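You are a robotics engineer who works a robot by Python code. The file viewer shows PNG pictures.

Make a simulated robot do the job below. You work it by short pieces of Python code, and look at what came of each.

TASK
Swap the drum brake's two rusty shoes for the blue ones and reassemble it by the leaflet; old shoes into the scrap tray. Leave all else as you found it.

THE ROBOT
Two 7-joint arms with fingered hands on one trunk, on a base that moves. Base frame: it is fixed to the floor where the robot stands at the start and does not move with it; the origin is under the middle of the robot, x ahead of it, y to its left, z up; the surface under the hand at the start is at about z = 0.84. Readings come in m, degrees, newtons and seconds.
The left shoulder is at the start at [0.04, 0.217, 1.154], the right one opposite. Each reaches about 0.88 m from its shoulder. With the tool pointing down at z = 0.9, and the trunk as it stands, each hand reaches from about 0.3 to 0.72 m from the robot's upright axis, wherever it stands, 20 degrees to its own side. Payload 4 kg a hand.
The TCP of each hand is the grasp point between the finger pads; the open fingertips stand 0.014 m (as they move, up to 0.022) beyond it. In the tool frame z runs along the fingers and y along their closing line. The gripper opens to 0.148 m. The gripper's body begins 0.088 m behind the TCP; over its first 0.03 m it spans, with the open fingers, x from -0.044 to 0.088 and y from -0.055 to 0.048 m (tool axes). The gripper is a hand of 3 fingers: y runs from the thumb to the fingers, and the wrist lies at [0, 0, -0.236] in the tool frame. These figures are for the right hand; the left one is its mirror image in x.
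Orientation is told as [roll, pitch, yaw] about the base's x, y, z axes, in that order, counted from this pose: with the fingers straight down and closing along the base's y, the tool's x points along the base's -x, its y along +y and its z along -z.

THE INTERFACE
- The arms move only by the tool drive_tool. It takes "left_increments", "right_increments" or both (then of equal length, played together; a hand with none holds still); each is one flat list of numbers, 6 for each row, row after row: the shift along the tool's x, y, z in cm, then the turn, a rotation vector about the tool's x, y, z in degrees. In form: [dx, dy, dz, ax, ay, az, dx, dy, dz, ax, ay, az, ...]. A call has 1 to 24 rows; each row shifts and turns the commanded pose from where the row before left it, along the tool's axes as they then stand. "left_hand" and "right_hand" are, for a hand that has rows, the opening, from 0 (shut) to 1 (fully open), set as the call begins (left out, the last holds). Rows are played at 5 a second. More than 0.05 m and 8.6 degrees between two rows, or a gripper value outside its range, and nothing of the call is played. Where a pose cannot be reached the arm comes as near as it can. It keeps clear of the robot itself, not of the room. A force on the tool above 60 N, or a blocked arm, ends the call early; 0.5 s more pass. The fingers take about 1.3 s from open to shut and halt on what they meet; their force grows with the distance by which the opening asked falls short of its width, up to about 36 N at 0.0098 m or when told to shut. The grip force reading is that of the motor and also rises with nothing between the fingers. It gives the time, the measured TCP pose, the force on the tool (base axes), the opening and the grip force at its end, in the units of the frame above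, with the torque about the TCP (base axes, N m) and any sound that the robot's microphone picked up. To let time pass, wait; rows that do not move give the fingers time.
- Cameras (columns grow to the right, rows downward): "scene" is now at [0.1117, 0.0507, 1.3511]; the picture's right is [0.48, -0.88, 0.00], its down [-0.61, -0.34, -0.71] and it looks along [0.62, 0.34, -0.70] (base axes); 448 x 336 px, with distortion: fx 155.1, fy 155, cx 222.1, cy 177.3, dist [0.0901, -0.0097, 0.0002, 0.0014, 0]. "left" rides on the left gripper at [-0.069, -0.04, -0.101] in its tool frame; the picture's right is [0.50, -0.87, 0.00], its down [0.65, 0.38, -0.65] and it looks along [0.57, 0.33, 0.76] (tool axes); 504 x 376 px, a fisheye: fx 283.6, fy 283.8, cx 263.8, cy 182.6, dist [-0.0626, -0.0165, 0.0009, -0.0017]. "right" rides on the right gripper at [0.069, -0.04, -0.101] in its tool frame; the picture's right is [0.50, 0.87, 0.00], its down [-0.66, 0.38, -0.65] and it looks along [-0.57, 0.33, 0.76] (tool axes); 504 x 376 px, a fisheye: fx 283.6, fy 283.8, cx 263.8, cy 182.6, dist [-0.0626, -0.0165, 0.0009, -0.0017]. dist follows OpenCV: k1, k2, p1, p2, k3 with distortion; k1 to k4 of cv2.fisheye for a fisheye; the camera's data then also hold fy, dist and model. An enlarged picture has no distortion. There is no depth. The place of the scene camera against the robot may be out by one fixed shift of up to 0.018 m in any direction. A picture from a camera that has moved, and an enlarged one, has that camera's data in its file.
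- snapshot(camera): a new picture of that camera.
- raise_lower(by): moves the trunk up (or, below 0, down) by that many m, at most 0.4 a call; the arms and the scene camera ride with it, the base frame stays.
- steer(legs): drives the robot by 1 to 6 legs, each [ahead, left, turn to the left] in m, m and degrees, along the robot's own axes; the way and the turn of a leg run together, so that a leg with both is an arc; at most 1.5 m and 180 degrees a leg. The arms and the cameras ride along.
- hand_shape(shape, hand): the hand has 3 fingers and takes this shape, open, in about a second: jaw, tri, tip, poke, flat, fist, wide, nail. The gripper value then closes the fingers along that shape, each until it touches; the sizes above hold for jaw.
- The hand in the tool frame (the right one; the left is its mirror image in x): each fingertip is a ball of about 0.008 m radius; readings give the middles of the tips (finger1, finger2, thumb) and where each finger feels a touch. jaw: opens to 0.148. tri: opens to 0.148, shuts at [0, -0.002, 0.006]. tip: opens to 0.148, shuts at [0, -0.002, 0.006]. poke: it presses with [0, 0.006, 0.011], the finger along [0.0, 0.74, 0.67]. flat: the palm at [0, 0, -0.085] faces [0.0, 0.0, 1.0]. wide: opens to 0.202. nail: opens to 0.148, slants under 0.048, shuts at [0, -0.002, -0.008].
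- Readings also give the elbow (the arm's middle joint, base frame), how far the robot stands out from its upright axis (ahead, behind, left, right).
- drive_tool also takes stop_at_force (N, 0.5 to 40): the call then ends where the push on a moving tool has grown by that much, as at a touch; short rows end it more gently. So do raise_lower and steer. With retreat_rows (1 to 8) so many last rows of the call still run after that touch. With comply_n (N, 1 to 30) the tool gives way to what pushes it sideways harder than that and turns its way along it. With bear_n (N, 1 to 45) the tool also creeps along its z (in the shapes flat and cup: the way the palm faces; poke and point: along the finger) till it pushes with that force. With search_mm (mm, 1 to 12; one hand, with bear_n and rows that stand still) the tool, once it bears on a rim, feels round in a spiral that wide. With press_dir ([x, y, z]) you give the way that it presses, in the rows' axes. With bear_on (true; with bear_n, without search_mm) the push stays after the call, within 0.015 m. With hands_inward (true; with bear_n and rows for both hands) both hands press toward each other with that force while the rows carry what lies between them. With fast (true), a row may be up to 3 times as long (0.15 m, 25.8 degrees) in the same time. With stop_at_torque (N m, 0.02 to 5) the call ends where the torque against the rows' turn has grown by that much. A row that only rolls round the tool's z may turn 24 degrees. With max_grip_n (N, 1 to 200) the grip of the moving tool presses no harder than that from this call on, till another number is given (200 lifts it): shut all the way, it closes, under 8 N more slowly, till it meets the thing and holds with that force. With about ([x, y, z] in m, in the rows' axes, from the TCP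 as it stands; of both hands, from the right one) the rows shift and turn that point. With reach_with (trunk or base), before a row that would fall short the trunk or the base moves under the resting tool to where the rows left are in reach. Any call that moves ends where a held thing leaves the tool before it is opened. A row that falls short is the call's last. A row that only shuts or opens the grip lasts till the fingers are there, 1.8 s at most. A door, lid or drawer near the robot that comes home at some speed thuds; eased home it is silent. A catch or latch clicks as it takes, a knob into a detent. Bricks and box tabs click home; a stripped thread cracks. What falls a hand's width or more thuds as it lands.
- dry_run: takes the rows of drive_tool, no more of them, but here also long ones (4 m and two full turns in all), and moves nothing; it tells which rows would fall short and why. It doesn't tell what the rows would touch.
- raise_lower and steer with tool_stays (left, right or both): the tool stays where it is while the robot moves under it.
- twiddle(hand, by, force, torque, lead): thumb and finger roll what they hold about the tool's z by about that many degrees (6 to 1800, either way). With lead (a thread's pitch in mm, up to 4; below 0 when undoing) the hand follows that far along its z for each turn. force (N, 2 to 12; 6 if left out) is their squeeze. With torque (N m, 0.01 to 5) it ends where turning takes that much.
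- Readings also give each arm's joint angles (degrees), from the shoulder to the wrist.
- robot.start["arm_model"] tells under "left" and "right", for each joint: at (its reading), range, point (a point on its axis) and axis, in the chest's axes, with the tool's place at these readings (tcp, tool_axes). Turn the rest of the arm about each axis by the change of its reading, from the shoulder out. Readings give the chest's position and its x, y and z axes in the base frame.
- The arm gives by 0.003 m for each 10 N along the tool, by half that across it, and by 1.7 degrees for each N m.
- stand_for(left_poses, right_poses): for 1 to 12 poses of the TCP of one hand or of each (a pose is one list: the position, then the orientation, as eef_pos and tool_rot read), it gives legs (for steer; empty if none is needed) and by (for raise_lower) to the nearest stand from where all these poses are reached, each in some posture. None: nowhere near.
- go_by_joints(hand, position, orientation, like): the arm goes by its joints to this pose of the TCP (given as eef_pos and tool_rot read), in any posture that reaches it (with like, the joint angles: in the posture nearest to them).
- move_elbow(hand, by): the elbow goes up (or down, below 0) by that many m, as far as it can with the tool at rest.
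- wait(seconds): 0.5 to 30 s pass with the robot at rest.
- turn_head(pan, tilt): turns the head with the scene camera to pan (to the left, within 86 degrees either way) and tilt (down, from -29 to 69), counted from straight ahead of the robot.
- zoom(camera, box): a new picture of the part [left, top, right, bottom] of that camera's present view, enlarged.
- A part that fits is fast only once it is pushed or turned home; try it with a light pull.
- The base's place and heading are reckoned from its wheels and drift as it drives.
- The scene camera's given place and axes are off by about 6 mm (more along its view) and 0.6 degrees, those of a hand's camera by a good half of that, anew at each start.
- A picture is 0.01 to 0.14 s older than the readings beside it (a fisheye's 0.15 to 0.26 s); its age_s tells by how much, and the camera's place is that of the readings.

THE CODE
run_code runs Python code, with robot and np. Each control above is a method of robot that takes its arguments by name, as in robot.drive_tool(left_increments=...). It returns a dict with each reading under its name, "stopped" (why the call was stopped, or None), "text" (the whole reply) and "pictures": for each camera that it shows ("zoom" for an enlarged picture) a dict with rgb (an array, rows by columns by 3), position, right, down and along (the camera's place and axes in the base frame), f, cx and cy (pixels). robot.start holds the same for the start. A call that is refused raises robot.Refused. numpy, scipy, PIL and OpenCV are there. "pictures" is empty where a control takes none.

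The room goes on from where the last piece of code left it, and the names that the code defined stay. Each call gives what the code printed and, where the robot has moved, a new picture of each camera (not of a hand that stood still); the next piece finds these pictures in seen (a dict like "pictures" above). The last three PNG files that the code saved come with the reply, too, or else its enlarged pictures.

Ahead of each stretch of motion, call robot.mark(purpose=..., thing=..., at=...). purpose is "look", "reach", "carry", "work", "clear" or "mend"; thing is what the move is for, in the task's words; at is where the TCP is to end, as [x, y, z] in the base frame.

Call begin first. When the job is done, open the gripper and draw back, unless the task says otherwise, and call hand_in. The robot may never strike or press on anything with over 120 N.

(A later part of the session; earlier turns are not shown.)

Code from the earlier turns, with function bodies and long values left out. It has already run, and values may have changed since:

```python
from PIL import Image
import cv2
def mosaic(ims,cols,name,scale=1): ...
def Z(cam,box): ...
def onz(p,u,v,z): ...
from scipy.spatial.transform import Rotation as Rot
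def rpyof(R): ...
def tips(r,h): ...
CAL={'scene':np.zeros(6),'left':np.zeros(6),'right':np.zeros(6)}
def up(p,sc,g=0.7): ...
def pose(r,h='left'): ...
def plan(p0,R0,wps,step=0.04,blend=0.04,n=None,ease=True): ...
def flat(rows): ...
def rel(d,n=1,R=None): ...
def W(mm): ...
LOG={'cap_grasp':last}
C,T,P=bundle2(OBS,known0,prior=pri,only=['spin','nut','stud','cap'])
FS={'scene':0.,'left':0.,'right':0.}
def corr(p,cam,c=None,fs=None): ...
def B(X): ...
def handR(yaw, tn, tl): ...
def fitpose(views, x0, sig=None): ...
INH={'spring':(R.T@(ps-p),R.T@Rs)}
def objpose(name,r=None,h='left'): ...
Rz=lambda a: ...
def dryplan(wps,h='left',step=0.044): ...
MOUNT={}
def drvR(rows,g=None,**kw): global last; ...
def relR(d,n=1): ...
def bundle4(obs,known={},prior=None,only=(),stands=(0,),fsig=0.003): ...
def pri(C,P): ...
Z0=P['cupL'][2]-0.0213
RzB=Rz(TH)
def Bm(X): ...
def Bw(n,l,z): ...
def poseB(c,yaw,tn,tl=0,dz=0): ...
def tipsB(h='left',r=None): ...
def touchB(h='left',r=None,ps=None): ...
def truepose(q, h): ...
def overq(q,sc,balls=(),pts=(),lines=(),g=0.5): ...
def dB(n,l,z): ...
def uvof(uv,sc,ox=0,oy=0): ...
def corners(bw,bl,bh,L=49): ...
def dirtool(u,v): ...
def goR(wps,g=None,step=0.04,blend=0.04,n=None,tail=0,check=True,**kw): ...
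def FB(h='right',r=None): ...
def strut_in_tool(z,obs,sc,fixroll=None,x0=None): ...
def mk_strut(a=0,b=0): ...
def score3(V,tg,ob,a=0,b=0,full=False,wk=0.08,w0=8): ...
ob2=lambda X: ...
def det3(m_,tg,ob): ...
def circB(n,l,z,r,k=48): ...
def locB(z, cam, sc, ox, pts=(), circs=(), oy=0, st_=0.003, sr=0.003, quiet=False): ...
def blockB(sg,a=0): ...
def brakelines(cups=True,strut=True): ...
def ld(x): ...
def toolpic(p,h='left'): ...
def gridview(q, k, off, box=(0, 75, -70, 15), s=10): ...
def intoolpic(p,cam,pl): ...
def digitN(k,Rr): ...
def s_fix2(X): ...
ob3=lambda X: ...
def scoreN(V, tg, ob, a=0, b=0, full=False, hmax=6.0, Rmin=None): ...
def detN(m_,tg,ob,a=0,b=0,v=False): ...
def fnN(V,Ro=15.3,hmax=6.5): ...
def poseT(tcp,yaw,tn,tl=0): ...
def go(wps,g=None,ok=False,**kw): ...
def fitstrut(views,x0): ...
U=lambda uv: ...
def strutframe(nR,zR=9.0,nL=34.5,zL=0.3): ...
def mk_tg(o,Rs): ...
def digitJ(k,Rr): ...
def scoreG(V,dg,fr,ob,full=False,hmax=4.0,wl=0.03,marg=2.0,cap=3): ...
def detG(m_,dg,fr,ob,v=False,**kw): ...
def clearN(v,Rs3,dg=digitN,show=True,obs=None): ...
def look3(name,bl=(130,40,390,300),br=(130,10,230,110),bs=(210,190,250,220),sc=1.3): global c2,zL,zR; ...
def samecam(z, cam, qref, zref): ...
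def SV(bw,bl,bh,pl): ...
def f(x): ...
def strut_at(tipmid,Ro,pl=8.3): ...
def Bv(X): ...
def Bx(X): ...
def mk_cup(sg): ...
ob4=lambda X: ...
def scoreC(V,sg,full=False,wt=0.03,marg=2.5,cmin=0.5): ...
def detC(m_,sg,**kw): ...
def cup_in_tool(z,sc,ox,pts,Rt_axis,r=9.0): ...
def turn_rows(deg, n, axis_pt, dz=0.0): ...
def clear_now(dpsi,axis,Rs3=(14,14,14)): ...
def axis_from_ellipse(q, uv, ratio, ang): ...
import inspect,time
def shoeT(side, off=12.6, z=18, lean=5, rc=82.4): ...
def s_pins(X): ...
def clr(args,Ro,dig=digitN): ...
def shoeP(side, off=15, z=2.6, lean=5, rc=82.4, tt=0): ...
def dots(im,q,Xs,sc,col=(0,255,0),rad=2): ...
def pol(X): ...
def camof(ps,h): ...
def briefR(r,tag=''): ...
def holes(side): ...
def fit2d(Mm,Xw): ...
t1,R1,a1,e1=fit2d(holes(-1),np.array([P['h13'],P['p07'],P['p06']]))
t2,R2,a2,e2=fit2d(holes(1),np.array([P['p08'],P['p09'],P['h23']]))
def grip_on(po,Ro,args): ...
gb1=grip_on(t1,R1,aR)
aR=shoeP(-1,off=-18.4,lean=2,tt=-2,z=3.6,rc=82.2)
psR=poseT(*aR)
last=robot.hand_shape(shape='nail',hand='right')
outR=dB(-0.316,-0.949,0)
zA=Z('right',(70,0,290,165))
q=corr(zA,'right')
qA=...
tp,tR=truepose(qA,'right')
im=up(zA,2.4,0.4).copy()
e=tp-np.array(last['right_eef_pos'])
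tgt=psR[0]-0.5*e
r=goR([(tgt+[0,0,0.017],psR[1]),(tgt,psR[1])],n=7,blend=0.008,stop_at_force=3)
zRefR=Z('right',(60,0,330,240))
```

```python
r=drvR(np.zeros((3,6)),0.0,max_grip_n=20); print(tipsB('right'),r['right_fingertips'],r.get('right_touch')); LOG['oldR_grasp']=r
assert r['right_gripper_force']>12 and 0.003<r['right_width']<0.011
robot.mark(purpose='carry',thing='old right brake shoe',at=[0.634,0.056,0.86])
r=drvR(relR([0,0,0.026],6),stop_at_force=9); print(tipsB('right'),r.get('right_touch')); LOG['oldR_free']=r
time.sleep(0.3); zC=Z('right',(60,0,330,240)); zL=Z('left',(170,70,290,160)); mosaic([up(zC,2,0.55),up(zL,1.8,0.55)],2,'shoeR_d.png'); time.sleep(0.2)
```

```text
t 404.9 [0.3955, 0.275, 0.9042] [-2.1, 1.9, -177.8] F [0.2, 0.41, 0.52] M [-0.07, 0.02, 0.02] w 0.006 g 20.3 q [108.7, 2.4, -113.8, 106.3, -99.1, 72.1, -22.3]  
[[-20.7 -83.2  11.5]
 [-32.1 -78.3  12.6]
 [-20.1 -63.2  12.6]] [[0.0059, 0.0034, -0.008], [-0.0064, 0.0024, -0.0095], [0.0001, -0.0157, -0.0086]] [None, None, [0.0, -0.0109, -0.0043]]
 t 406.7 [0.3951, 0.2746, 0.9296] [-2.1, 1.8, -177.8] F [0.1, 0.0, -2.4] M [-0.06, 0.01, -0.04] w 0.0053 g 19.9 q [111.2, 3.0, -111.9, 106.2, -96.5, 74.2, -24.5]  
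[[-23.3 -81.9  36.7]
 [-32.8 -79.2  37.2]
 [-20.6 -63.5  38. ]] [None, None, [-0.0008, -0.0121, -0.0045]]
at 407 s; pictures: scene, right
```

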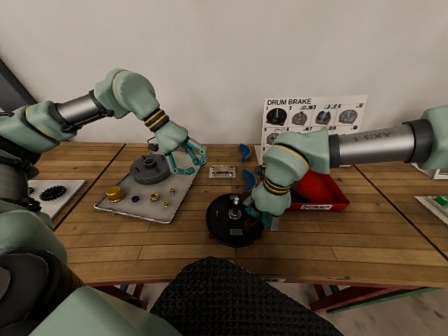

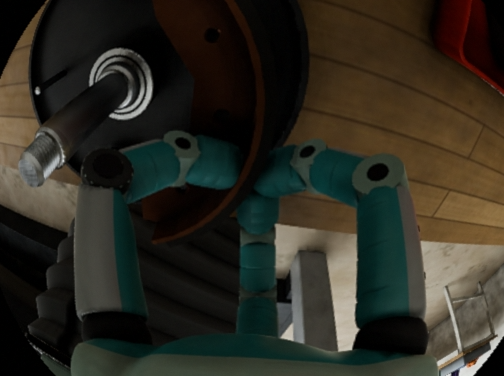

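View /workdir/runs/start0/shoeR_d.png

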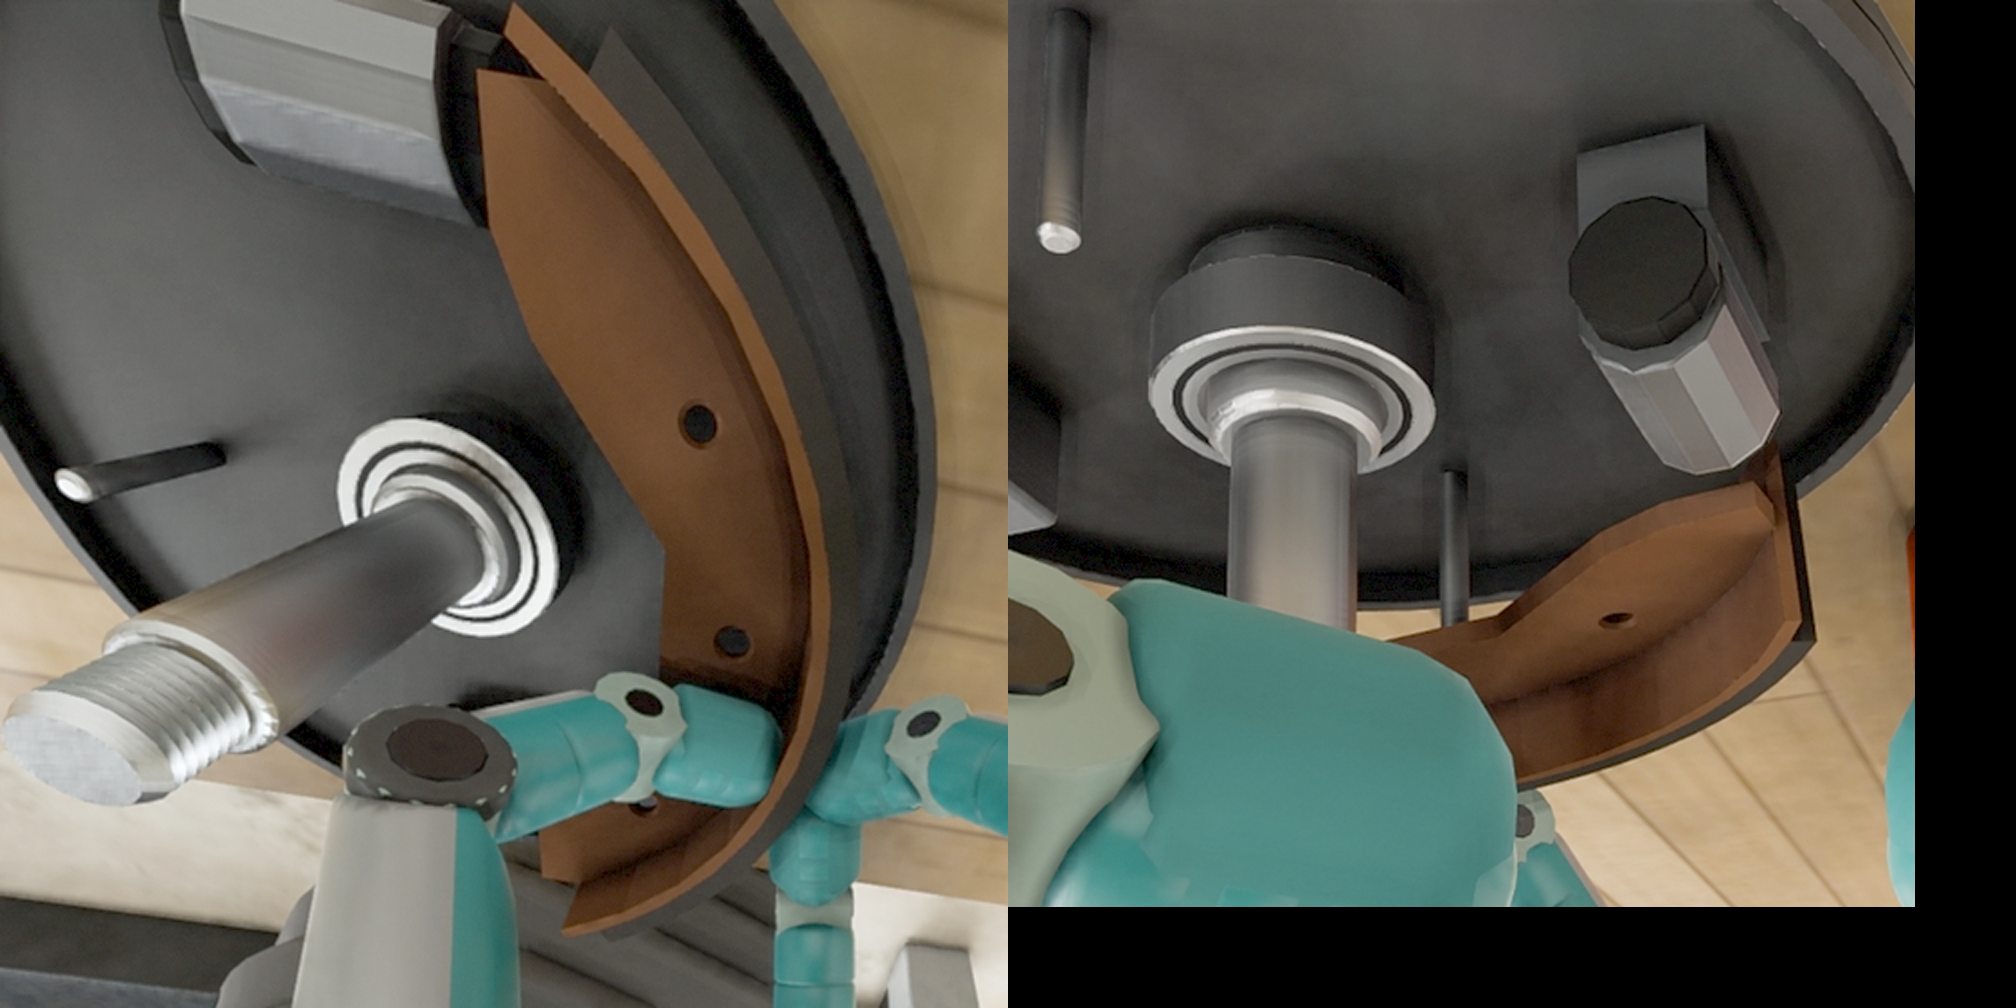

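```python
qR1=locB(zRefR,'right',2,0,pts=[((0,-58,19),(721,680))],circs=[((0,0,8.1,20.7),[(335,448),(254,520),(440,691),(516,605),(470,520),(400,468),(495,670),(275,470)])])
print('true',Bm(truepose(qR1,'right')[0]))
FE=[('webend',(483,61),(477,69),2.7),('v1',(668,545),(664,552),2.7),('strut',(703,421),(699,425),2.7),('pin',(735,637),(731,642),2.7),('rimfar',(501,32),(503,33),18.3),('linfar',(611,27),(613,28),18.3),('rimnear',(569,910),(562,932),18.3),('webnear',(551,855),(542,876),2.7)]
M=[]
for n_,u0,u1,z_ in FE:
    X=Bm(onz(qR1,*uvof(u0,2),Z0+z_/1000)); M.append((X,u1)); print(n_,X)
qC=corr(zC,'right')
po,Ro,res=fitpose([(qC,2,0,1,M)],np.concatenate([Bw(0,0,26),Rot.from_matrix(RzB).as_rotvec()])); print(res, Bm(po+Ro@np.array([0,-.058,.0027])), np.degrees(Rot.from_matrix(RzB.T@Ro).as_rotvec()))
p,R=pose(last,'right'); Rlev=RzB@Ro.T@R; Rs=Rot.from_rotvec(dB(0,-1,0)*1000*np.radians(2)).as_matrix()@Rlev
pS=Bw(150,-358,0); pS[2]=0.860
wps=[(Bw(-22,-92,55),R),(Bw(70,-250,55),Rlev),(pS+[0,0,0.065],Rs),(pS+[0,0,0.032],Rs)]
print(rpyof(Rs),dryplan(wps,'right'),dryplan(wps+[(pS-[0,0,0.004],Rs)],'right'))
```

```text
cam shift (brake mm) [1.6 0.1 2.8] rot [-0.02  0.   -0.05] res [-0.9 -0.6 -0.6  0.1  0.8 -0.2  0.6  0.8  1.4  0.6]
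true [-23.9 -78.3   6.2]
webend [ 65.8 -21.7   2.7]
v1 [ 14.6 -45.3   2.7]
strut [ 34.3 -49.8   2.7]
pin [  0.3 -58.4   2.7]
rimfar [ 66.1 -30.4  18.3]
linfar [ 68.5 -41.1  18.3]
rimnear [-66.5 -29.5  18.3]
webnear [-66.2 -19.8   2.7]
[0.3 0.6 0.2 0.7 0.5 0.5 0.4 0.4] [ -3.1 -57.8  26.4] [2.2527 2.9809 0.2609]
[  -1.5773    7.2397 -178.0592] ('every row is in reach', 11) ('every row is in reach', 11)
at 407 s; pictures: scene
```

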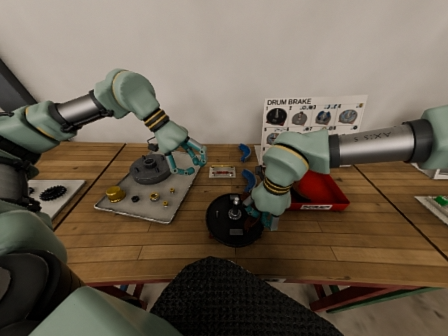

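```python
robot.mark(purpose='carry',thing='old right brake shoe',at=[float(x) for x in pS])
r=goR(wps,step=0.036,blend=0.035)
time.sleep(0.3); cS=Z('scene',(260,140,360,215)); sl=robot.snapshot(camera='right')['pictures']['right']; mosaic([up(sl,1.8,0.6),up(cS,1.9,0.6)],2,'scrap_d.png'); time.sleep(0.2)
```

```text
t 410.5 [0.6586, 0.0768, 0.89] [-1.8, 7.1, -178.2] F [0.1, 0.4, -1.8] M [-0.08, -0.01, 0.0] w 0.0056 g 20.4 q [96.2, 6.0, -118.9, 41.1, -88.5, 82.0, -92.6]  
  rows 13 err mm [-0.1  1.2 -2. ] deg [ 0.22  0.15 -0.11]
at 410 s; pictures: scene, right, scrap_d.png
```

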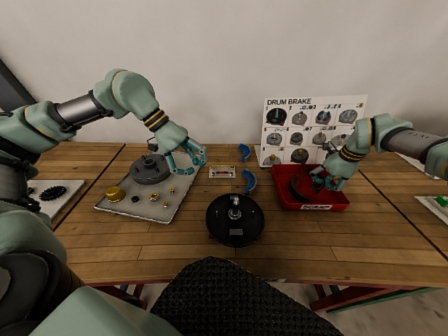

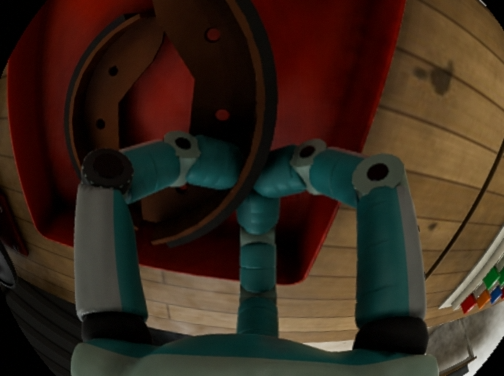

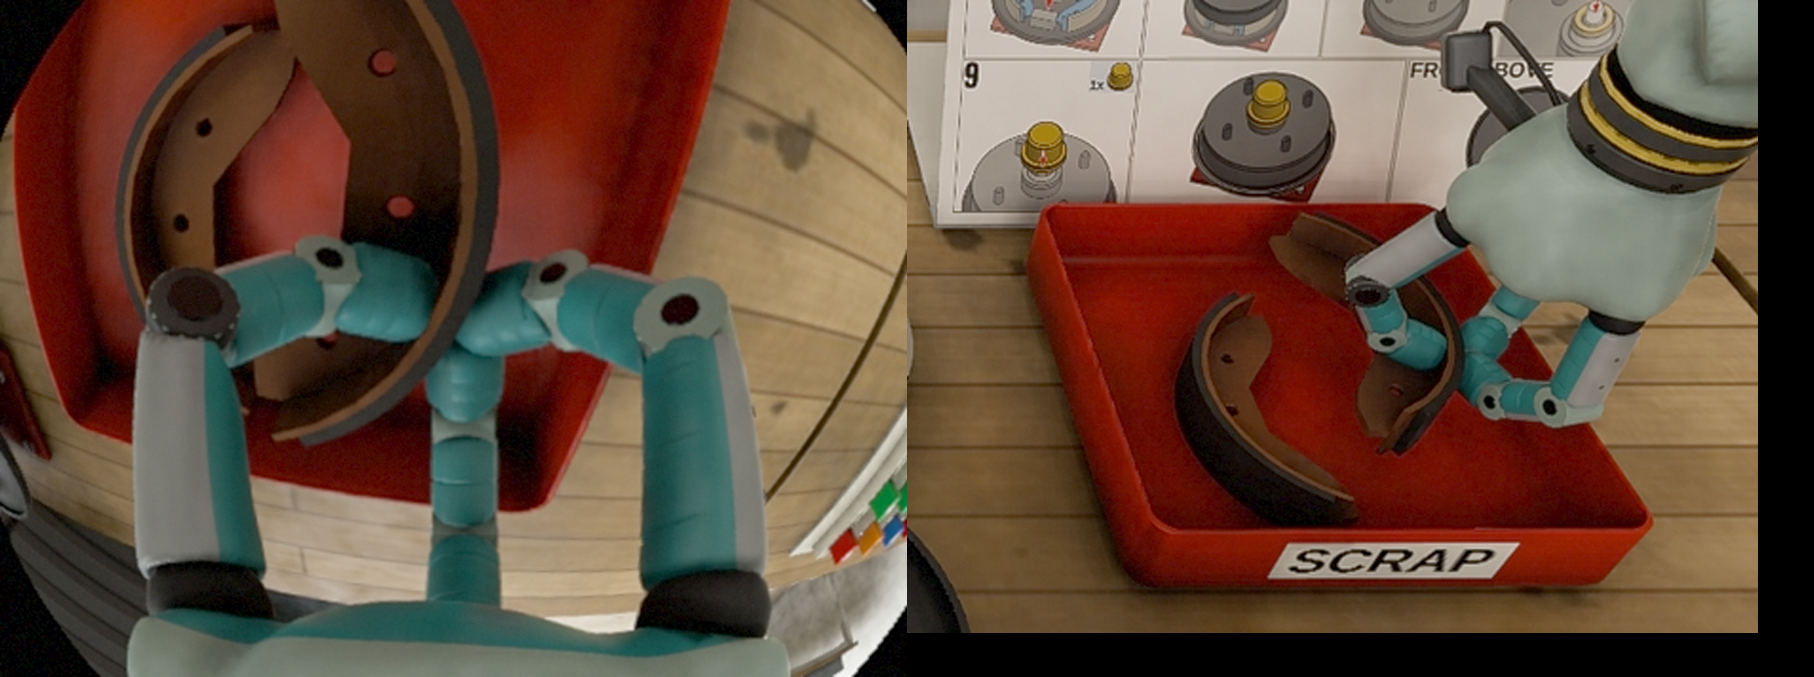

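```python
qs=corr(cS,'scene'); qr=corr(sl,'right')
for n_,uv,z_ in [('L near rim end',(1355,498),0.874),('L far rim end',(1253,294),0.874),('L far web',(1270,335),0.858),('right rim',(1650,522),0.878),('near-left rim',(1165,528),0.878)]: print(n_,Bm(onz(qs,*uvof(uv,1.9,907),z_)))
for n_,uv,z_ in [('L pin',(181,222),0.858),('L strut',(204,128),0.858),('L far web',(297,62),0.858),('right rim',(655,265),0.878),('right rim',(722,20),0.878),('right rim',(560,480),0.878)]: print(n_,Bm(onz(qr,*uvof(uv,1.8),z_)))
p,R=pose(last,'right'); INH['oldR']=(pose(LOG['oldR_free'],'right')[1].T@(po-pose(LOG['oldR_free'],'right')[0]),pose(LOG['oldR_free'],'right')[1].T@Ro)
o_,Ro_=objpose('oldR',h='right'); print([Bm(o_+Ro_@np.array(x)/1000) for x in [(66,-21.5,2.7),(-66,-20,2.7),(-51,-20,2.7),(-40,-25,2.7),(14,-45,2.7),(40,-25,2.7)]])
```

```text
L near rim end [  84.1 -288.9  -26.7]
L far rim end [ 215.8 -289.   -26.7]
L far web [ 201.7 -298.4  -42.7]
right rim [  67.4 -410.2  -22.7]
near-left rim [  65.2 -196.7  -22.7]
L pin [ 149.5 -259.2  -42.7]
L strut [ 182.5 -268.5  -42.7]
L far web [ 203.8 -298.   -42.7]
right rim [ 166.7 -407.6  -22.7]
right rim [ 241.5 -406.1  -22.7]
right rim [  73.8 -406.5  -22.7]
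[array([ 238.8, -300.4,   -9.6]), array([ 106.9, -298.6,  -14.1]), array([ 121.9, -298.6,  -13.6]), array([ 132.9, -303.7,  -13.2]), array([ 186.8, -323.8,  -11.5]), array([ 212.9, -303.8,  -10.5])]
at 410 s; pictures: none, as the robot has not moved
```

```python
rows=np.vstack([relR(dB(3,-2.5,-20),3),relR([0,0,-0.013],6)])
r=drvR(rows,stop_at_force=2.5); LOG['oldR_place']=r
```

```text
t 412.9 [0.6622, 0.074, 0.8601] [-1.8, 7.1, -178.3] F [-0.5, -0.1, -1.5] M [-0.07, 0.04, 0.01] w 0.0056 g 19.8 q [92.3, 4.4, -118.7, 36.1, -88.5, 80.4, -94.6]
at 413 s; pictures: scene, right
```

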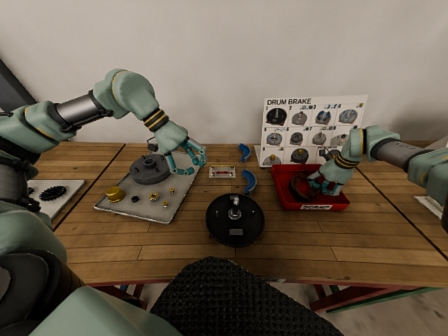

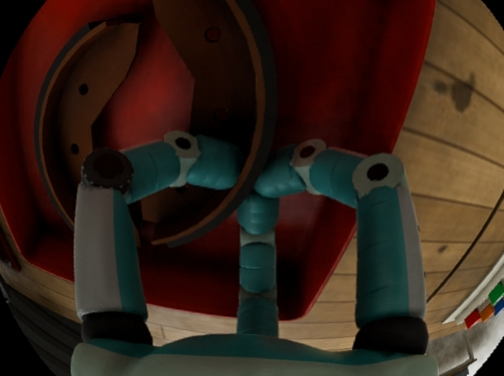

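```python
aR=shoeP(-1,off=-18.4,lean=1,tt=-3,z=4.2,rc=82.2); gb1=grip_on(t1,R1,aR); p,R=pose(last,'right')
robot.mark(purpose='clear',thing='old right brake shoe',at=[float(x) for x in p+[0,0,0.06]])
wps=[(p+[0,0,0.058],R),(Bw(160,-190,35),gb1[1]),(gb1[0]+[0,0,0.055]+outR*8,gb1[1]),(gb1[0]+[0,0,0.026],gb1[1])]
rows=np.vstack([np.zeros((3,6)),plan(p,R,wps,0.036,0.025),np.zeros((1,6))]); d=robot.dry_run(right_increments=flat(rows))['text'].split('\n')[0]; print(len(rows),d); assert 'every row' in d
robot.mark(purpose='reach',thing='near blue brake shoe',at=[float(x) for x in gb1[0]])
r=drvR(rows,W(24))
time.sleep(0.3); zA=Z('right',(100,0,320,190)); q=corr(zA,'right'); im=up(zA,2.2,0.6).copy()
SH=lambda s:np.array([[0,58*s,2.7],[34.5,49*s,2.7],[14.4,44.7*s,2.7],[-14.4,44.7*s,2.7],[66,20.5*s,2.7],[66,29.7*s,18.3],[68.5,40.3*s,18.3]])
dots(im,q,SH(-1)/1000@R1.T+t1,2.2,(255,0,0),3); dots(im,q,np.array([[72*np.cos(t),-72*np.sin(t),18.3] for t in np.linspace(.43,2.7,40)])/1000@R1.T+t1,2.2,(255,255,0),1)
Image.fromarray(im).save('blue1_a.png'); time.sleep(0.2)
```

```text
15 every row is in reach
 t 417.0 [0.5855, 0.3154, 0.8817] [-1.1, 3.1, -177.5] F [0.5, -0.4, -0.2] M [0.03, 0.0, 0.01] w 0.0256 g 0.1 q [95.9, -17.4, -117.7, 40.3, -89.9, 86.4, -72.2]
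at 417 s; pictures: scene, right, blue1_a.png
```

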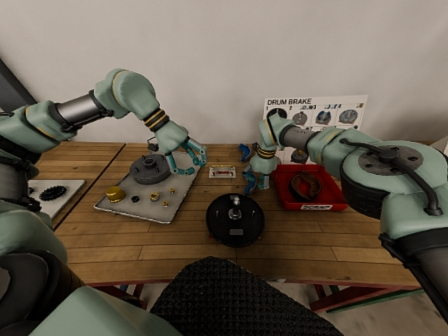

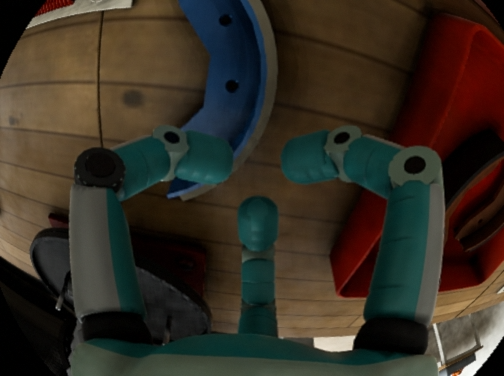

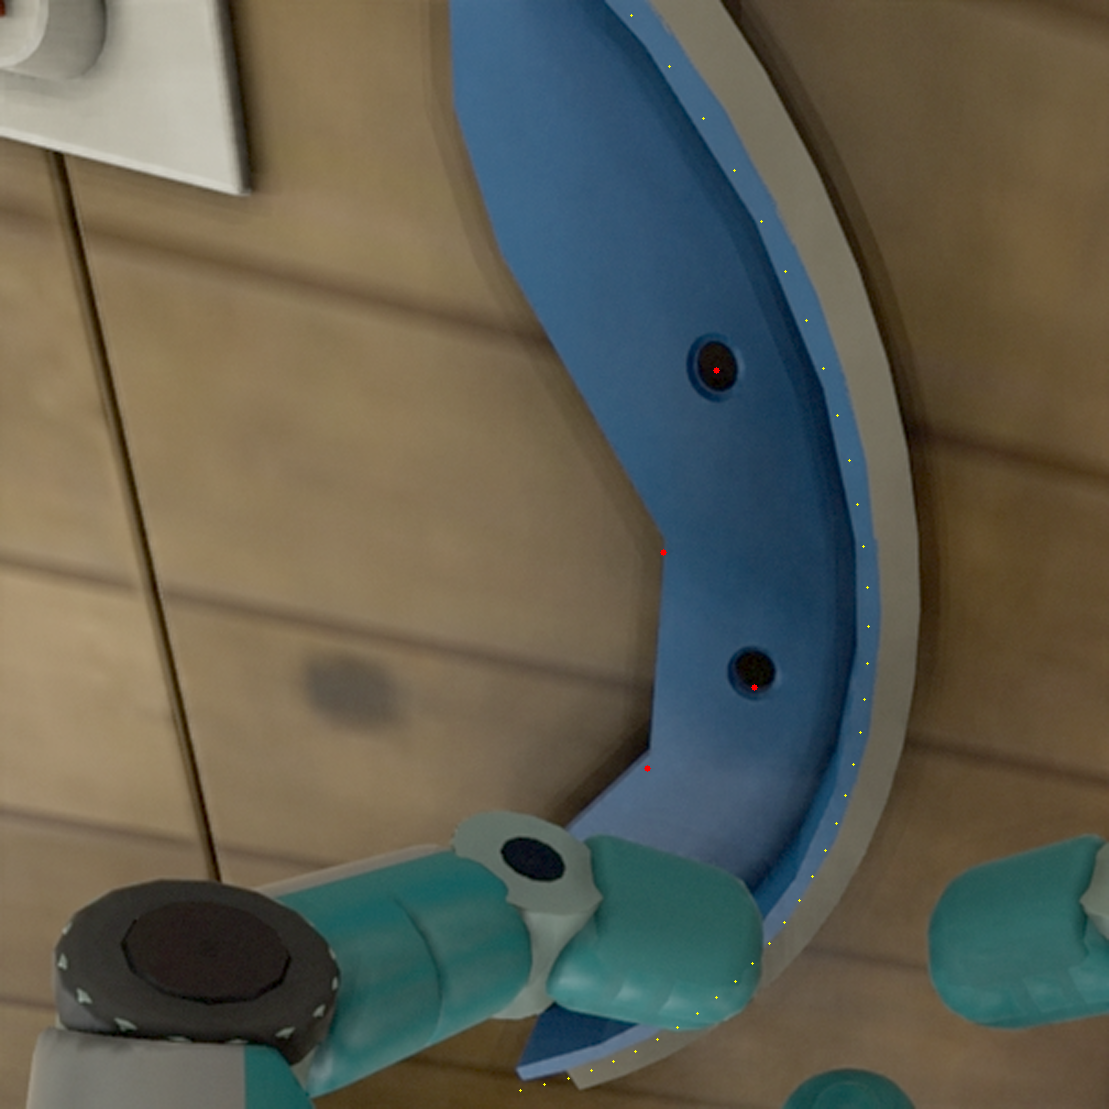

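```python
zA=Z('right',(100,0,320,220)); zL=Z('left',(310,40,440,138)); print(zA.get('age_s'))
mosaic([up(zA,2,0.6),up(zL,2,0.6)],2,'blue1_b.png'); time.sleep(0.3)
```

```text
0.199
at 417 s; pictures: none, as the robot has not moved
```

View /workdir/runs/start0/blue1_b.png

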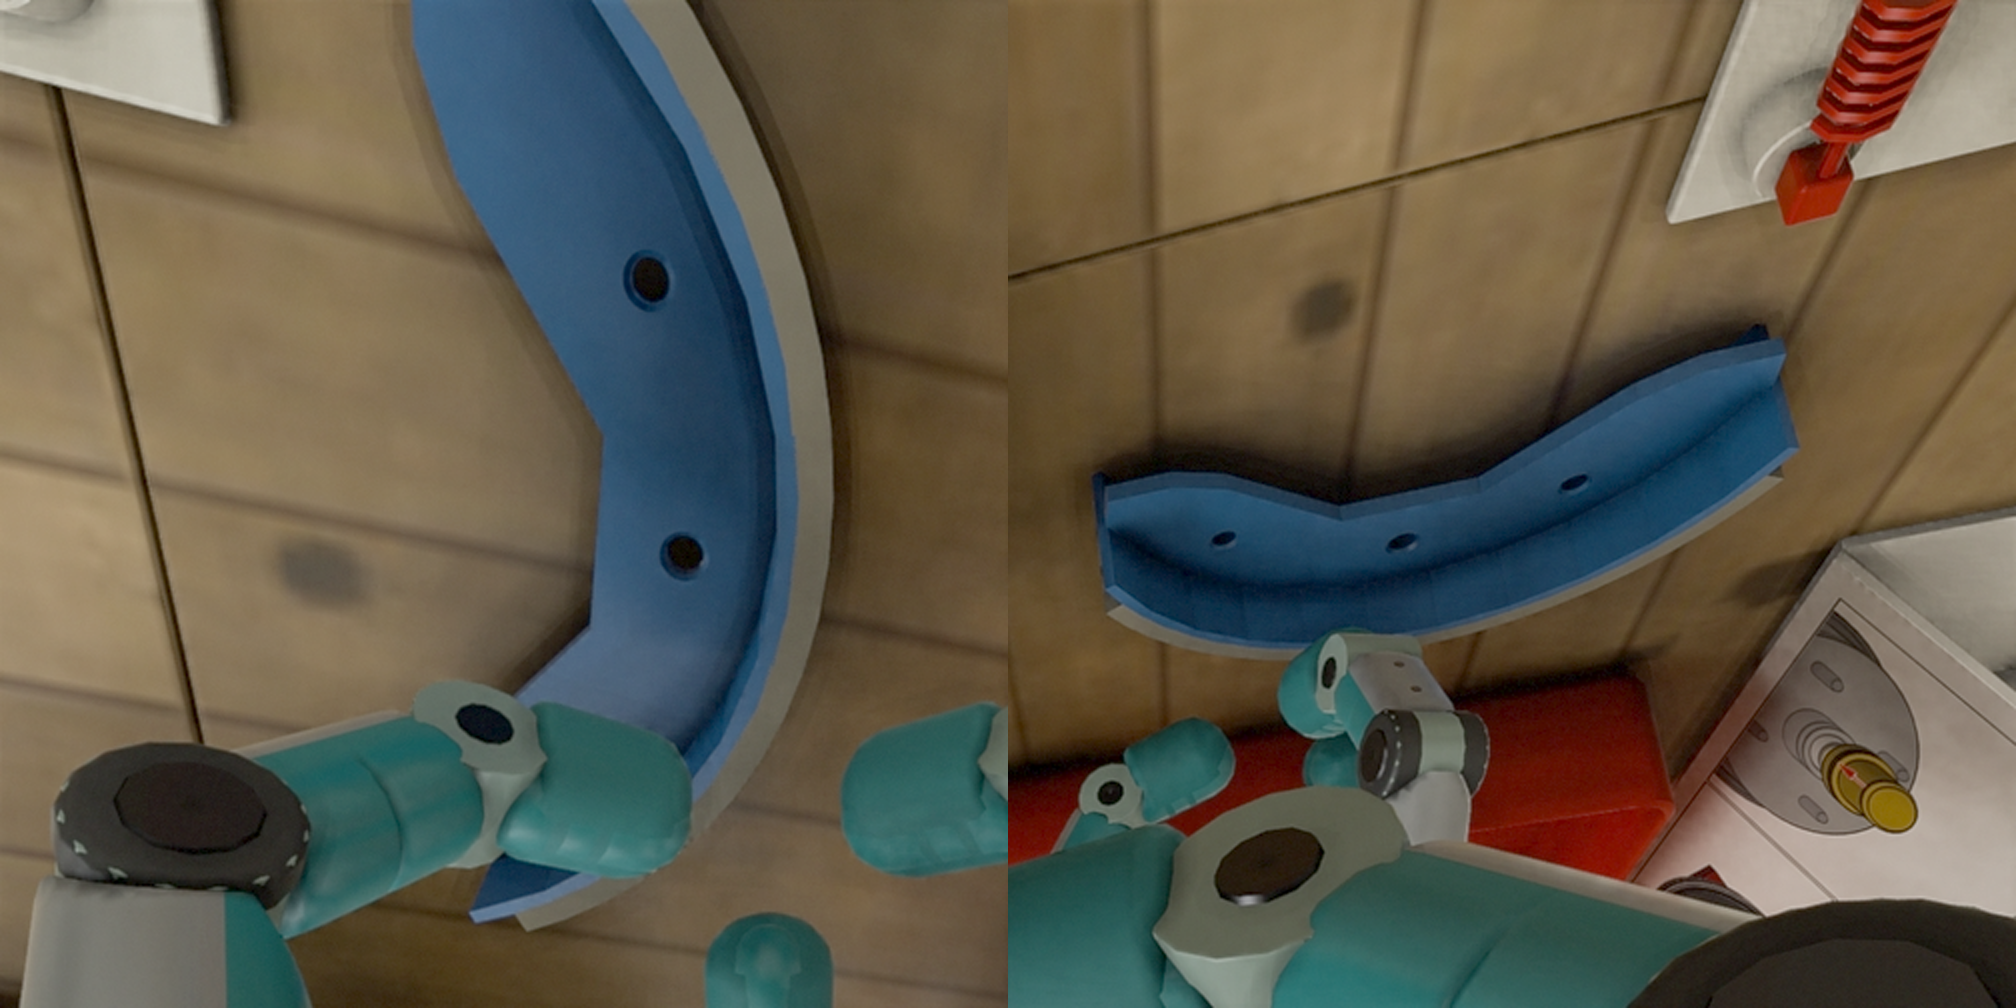

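```python
def SM(s):
    return dict(pin=(0,58*s,2.7),strut=(34.5,49*s,2.7),spring=(-39.5,43*s,2.7),v1=(14.4,44.6*s,2.7),v1b=(-14.4,44.6*s,2.7),v2=(40.3,24.7*s,2.7),v2b=(-40.3,24.7*s,2.7),v3=(51.3,20.3*s,2.7),v3b=(-51.3,20.3*s,2.7),web=(66,20.4*s,2.7),webb=(-66,20.4*s,2.7),
      rim=(66,29.3*s,18.3),rimb=(-66,29.3*s,18.3),rimo=(68.5,30.4*s,18.3),rimob=(-68.5,30.4*s,18.3),lin=(68.6,39.7*s,18.3),linb=(-68.6,39.7*s,18.3),lini=(65,37.5*s,18.3),linib=(-65,37.5*s,18.3))
def fitshoe(s,views,x0):
    m=SM(s); return fitpose([(q,sc,ox,w,[(m[k],uv) for k,uv in d.items()]) for q,sc,ox,w,d in views],x0)
def showo(po,Ro,s): 
    print('  pin',Bm(po+Ro@np.array([0,.058*s,.0027])),'far',Bm(po+Ro@np.array([.06,.0204*s,.0027])),'near',Bm(po+Ro@np.array([-.06,.0204*s,.0027])),'rot(n,l,z)',np.round(np.degrees(Rot.from_matrix(RzB.T@Ro).as_rotvec()),2))
vR=(corr(zA,'right'),2,0,1,dict(strut=(650,280),pin=(684,556),v1=(603,433),v1b=(590,626),v2=(463,190),v3=(415,45),rimb=(471,908),rimob=(473,921),linb=(528,931),linib=(516,912)))
vL=(corr(zL,'left'),2,1008,0.5,dict(spring=(1225,540),pin=(1402,542),strut=(1575,483),v1b=(1340,518),v1=(1480,492),rimb=(1108,587),rim=(1797,440),web=(1785,352),webb=(1106,497)))
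x0=np.concatenate([t1,Rot.from_matrix(R1).as_rotvec()]); showo(t1,R1,-1)
for vs in ([vR],[vL],[vR,vL]):
    po,Ro,res=fitshoe(-1,vs,x0); print(res); showo(po,Ro,-1)
```

```text
pin [194.3 -88.2 -45.6] far [254.5 -50.8 -45.6] near [134.5 -50.4 -45.6] rot(n,l,z) [ 0.    0.   -0.21]
[0.7 0.7 2.4 0.2 6.  3.3 0.9 1.7 1.  0.3]
  pin [193.9 -87.5 -52.3] far [254.1 -50.1 -52.6] near [134.1 -49.7 -52.7] rot(n,l,z) [-0.57 -0.05 -0.21]
[0.2 0.6 0.1 0.5 0.4 1.2 1.7 1.7 1.1]
  pin [194.  -87.5 -45.9] far [254.4 -50.6 -47.6] near [134.4 -49.3 -46.2] rot(n,l,z) [-1.48  0.68 -0.62]
[0.8 3.3 4.1 3.1 7.9 0.9 2.3 2.5 1.4 2.6 3.2 1.  1.  2.  2.1 5.5 2.  3.1 4.4]
  pin [194.6 -88.4 -48.1] far [254.5 -50.8 -49.4] near [134.5 -51.1 -52.2] rot(n,l,z) [-4.15 -1.32  0.09]
at 417 s; pictures: none, as the robot has not moved
```

```python
sR=robot.snapshot(camera='right'); print(sR['text'][:600])
zR2=Z('right',(60,0,330,240)); zL2=Z('left',(325,85,395,138))
qL=corr(zL2,'left'); im=overq(qL,2,balls=tips(last,'right'),g=0.6)
q=corr(zR2,'right'); im2=up(zR2,2,0.6).copy(); dots(im2,q,np.array(list(SM(-1).values()))/1000@R1.T+t1,2,(255,0,0),3); dots(im2,q,[P['p03'],P['p02']],2,(0,255,0),3)
mosaic([im,im2],2,'blue1_c.png'); time.sleep(0.3); print(zA['position'],zR2['position'],pose(last,'right')[0]+pose(last,'right')[1]@MOUNT['right'][0], CAL['right'],FS)
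```

```text
taken
[0.6461 0.3568 0.9862] [0.6461 0.3568 0.9862] [0.6469 0.3559 0.9866] [ 0.003  -0.0004 -0.0019  0.0019 -0.0023 -0.0001] {'scene': np.float64(-0.0014116107098387412), 'left': np.float64(0.0010659379454023568), 'right': np.float64(0.00023881440641019828)}
at 417 s; pictures: none, as the robot has not moved
```

View /workdir/runs/start0/blue1_c.png

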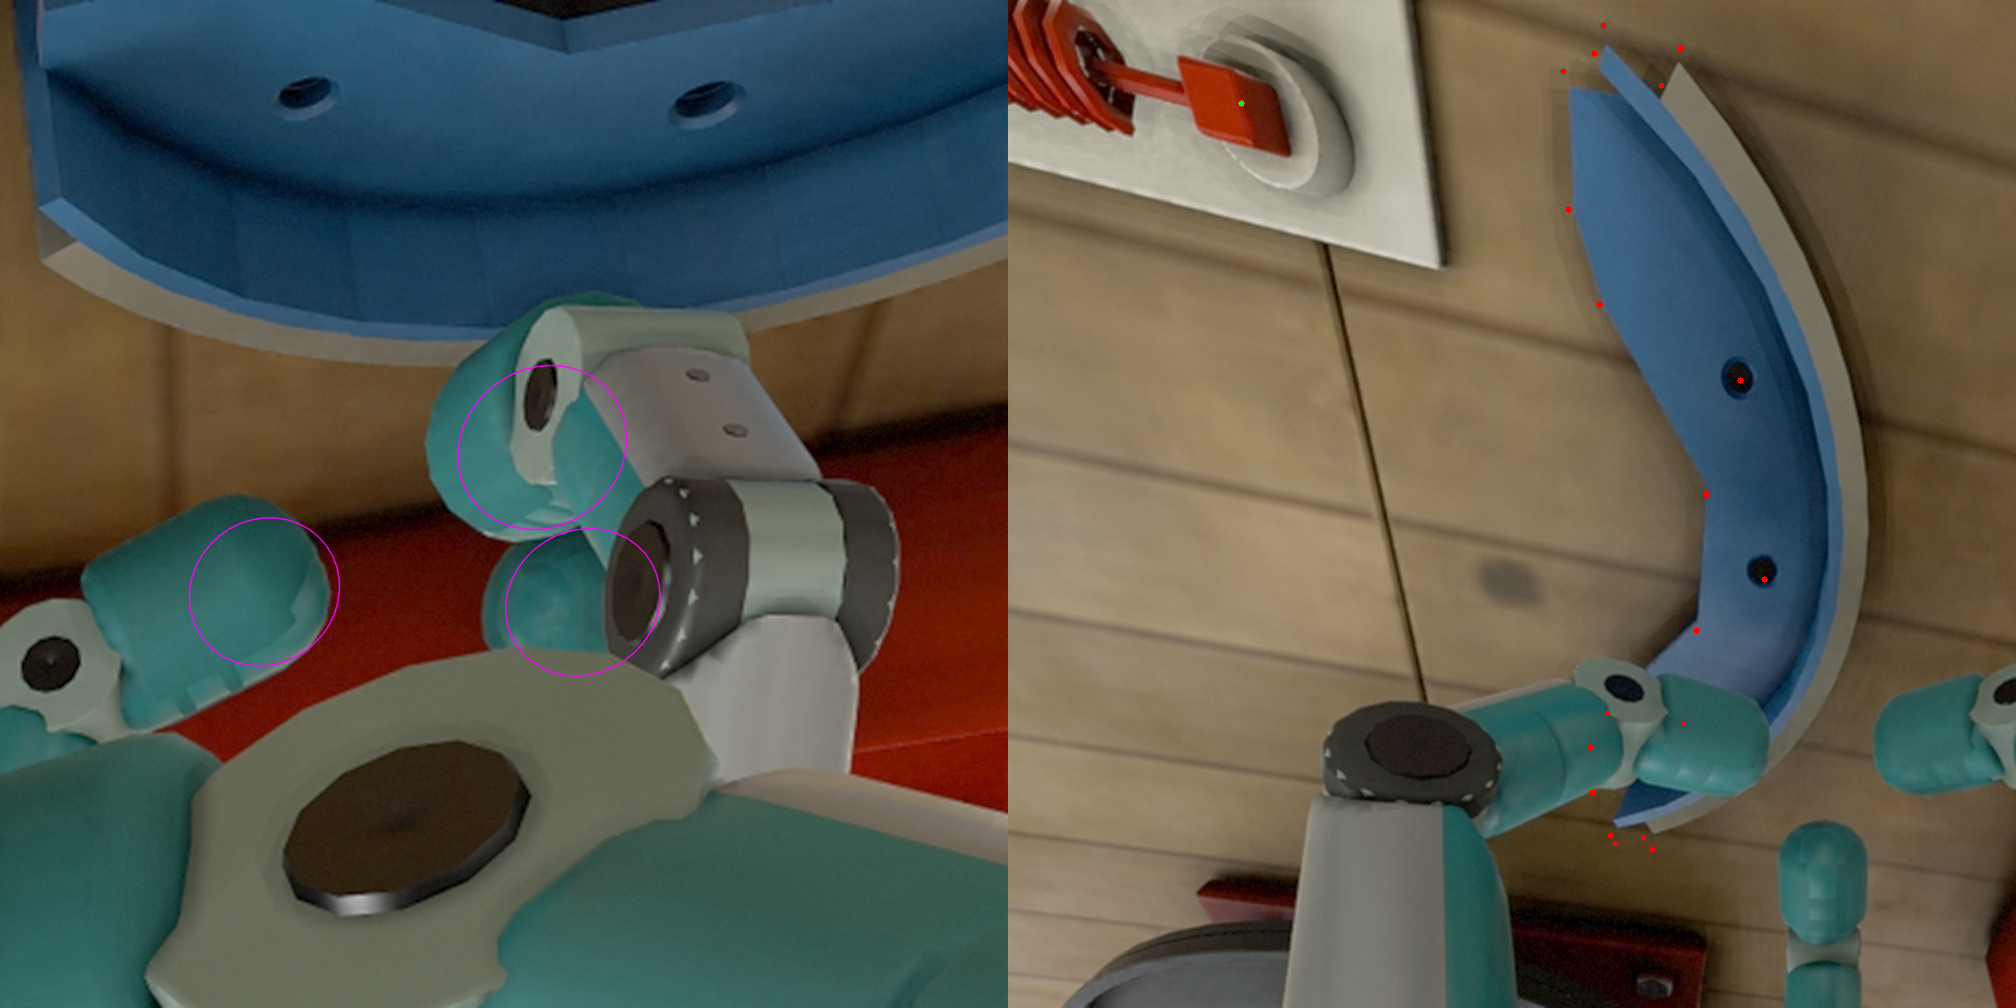

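```python
tgt=gb1[0]+dB(-0.3,0.6,0)
p,R=pose(last,'right')
rows=np.vstack([plan(p,R,[(tgt+[0,0,0.004],gb1[1])],n=4,ease=False),rel([0,0,-0.012],8,gb1[1])])
r=drvR(rows,stop_at_force=1.5); print(Bm(r['right_eef_pos']),tipsB('right'),r.get('right_touch'))
time.sleep(0.3); zD=Z('right',(60,0,330,240)); mosaic([up(zRefR,1.8,0.55),up(zD,1.8,0.6)],2,'blue1_d.png'); time.sleep(0.3)
```

```text
t 419.6 [0.5873, 0.3175, 0.8548] [-1.1, 3.0, -177.9] F [-0.2, 1.1, -0.3] M [0.01, -0.02, -0.02] w 0.0254 g 0.1 q [92.3, -18.9, -118.6, 36.2, -90.4, 85.2, -73.1] STOP stopped in row 10 (right hand): the force on the tool changed by as mu 
[ 169.5 -106.6  -45.9] [[ 183.1 -122.1  -37.4]
 [ 149.1 -110.5  -39.3]
 [ 176.1  -87.6  -37.4]] [None, None, [-0.0047, -0.0155, -0.0008]]
at 420 s; pictures: scene, right, blue1_d.png
```

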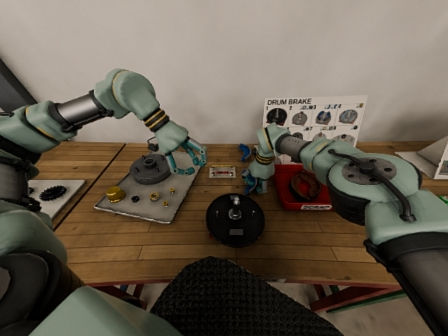

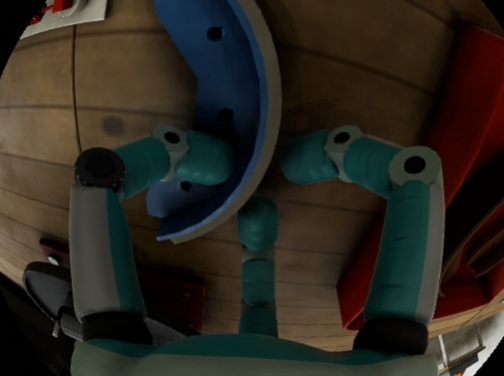

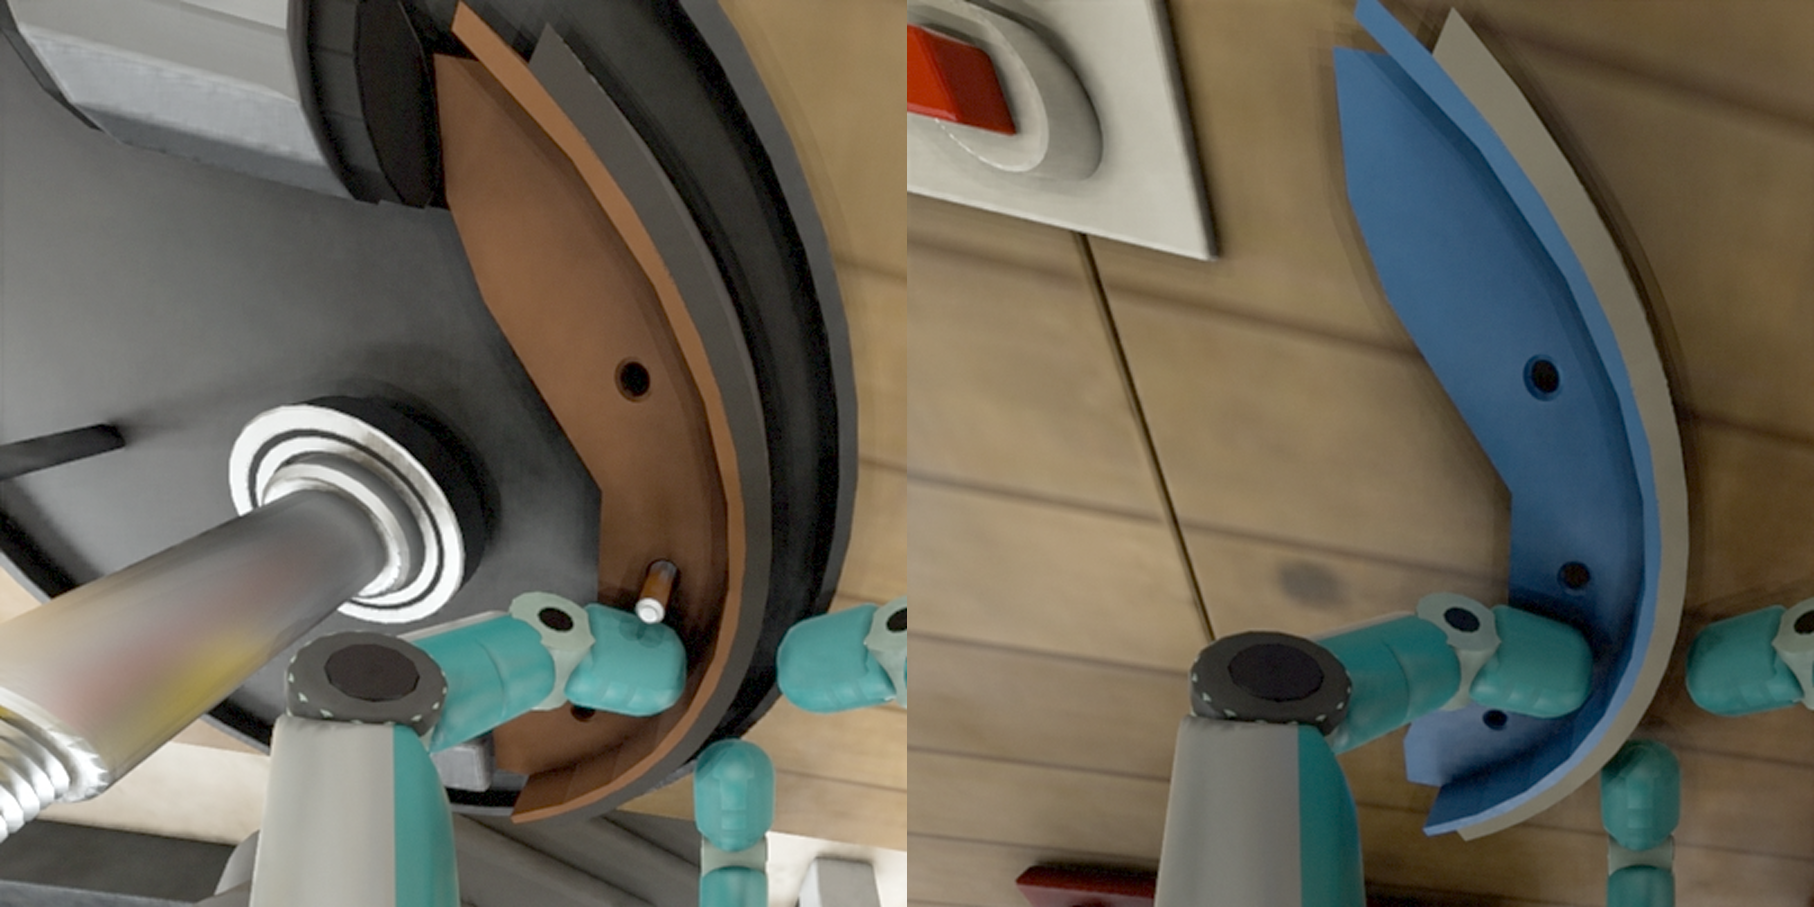

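```python
vR=(corr(zD,'right'),1.8,907,1,dict(strut=(1542,377),pin=(1574,576),spring=(1494,719),v1=(1511,493),v3=(1347,185),web=(1335,47),rim=(1355,19),lin=(1453,8),rimb=(1424,827),rimob=(1426,835),linb=(1469,840),webb=(1409,779)))
po,Ro,res=fitshoe(-1,[vR],x0); print(res); showo(po,Ro,-1)
print(zD['position'],last['chest position'],LOG['oldR_place']['chest position'])
```

```text
[1.  0.3 2.5 0.5 6.8 2.  1.6 0.6 0.7 1.2 1.7 0.6]
  pin [194.5 -88.2 -48.5] far [254.3 -50.3 -49. ] near [134.3 -50.8 -48.5] rot(n,l,z) [-0.4   0.27  0.2 ]
[0.6496 0.3575 0.9588] [-0.0048, 0.2723, 1.1532] [-0.0039, 0.2683, 1.1535]
at 420 s; pictures: none, as the robot has not moved
```

```python
r=drvR(np.zeros((3,6)),0.0,max_grip_n=20); print(tipsB('right'),r['right_fingertips'],r.get('right_touch')); LOG['blue1_grasp']=r
assert r['right_gripper_force']>12 and 0.003<r['right_width']<0.012
time.sleep(0.3); zE=Z('right',(60,0,330,240)); mosaic([up(zE,2,0.6)],1,'blue1_e.png'); time.sleep(0.3)
```

```text
t 421.4 [0.5872, 0.3176, 0.8547] [-1.0, 3.1, -178.0] F [-0.02, -0.15, 0.28] M [-0.06, 0.02, -0.02] w 0.007 g 19.3 q [92.3, -18.9, -118.6, 36.2, -90.4, 85.2, -73.1]  
[[ 172.7 -111.7  -37.3]
 [ 161.6 -108.9  -36. ]
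 [ 173.6  -92.2  -36.9]] [[0.0053, 0.0038, -0.0085], [-0.0061, 0.0047, -0.0105], [-0.0002, -0.015, -0.0089]] [None, None, [0.0001, -0.0094, -0.006]]
at 421 s; pictures: scene, right, blue1_e.png
```

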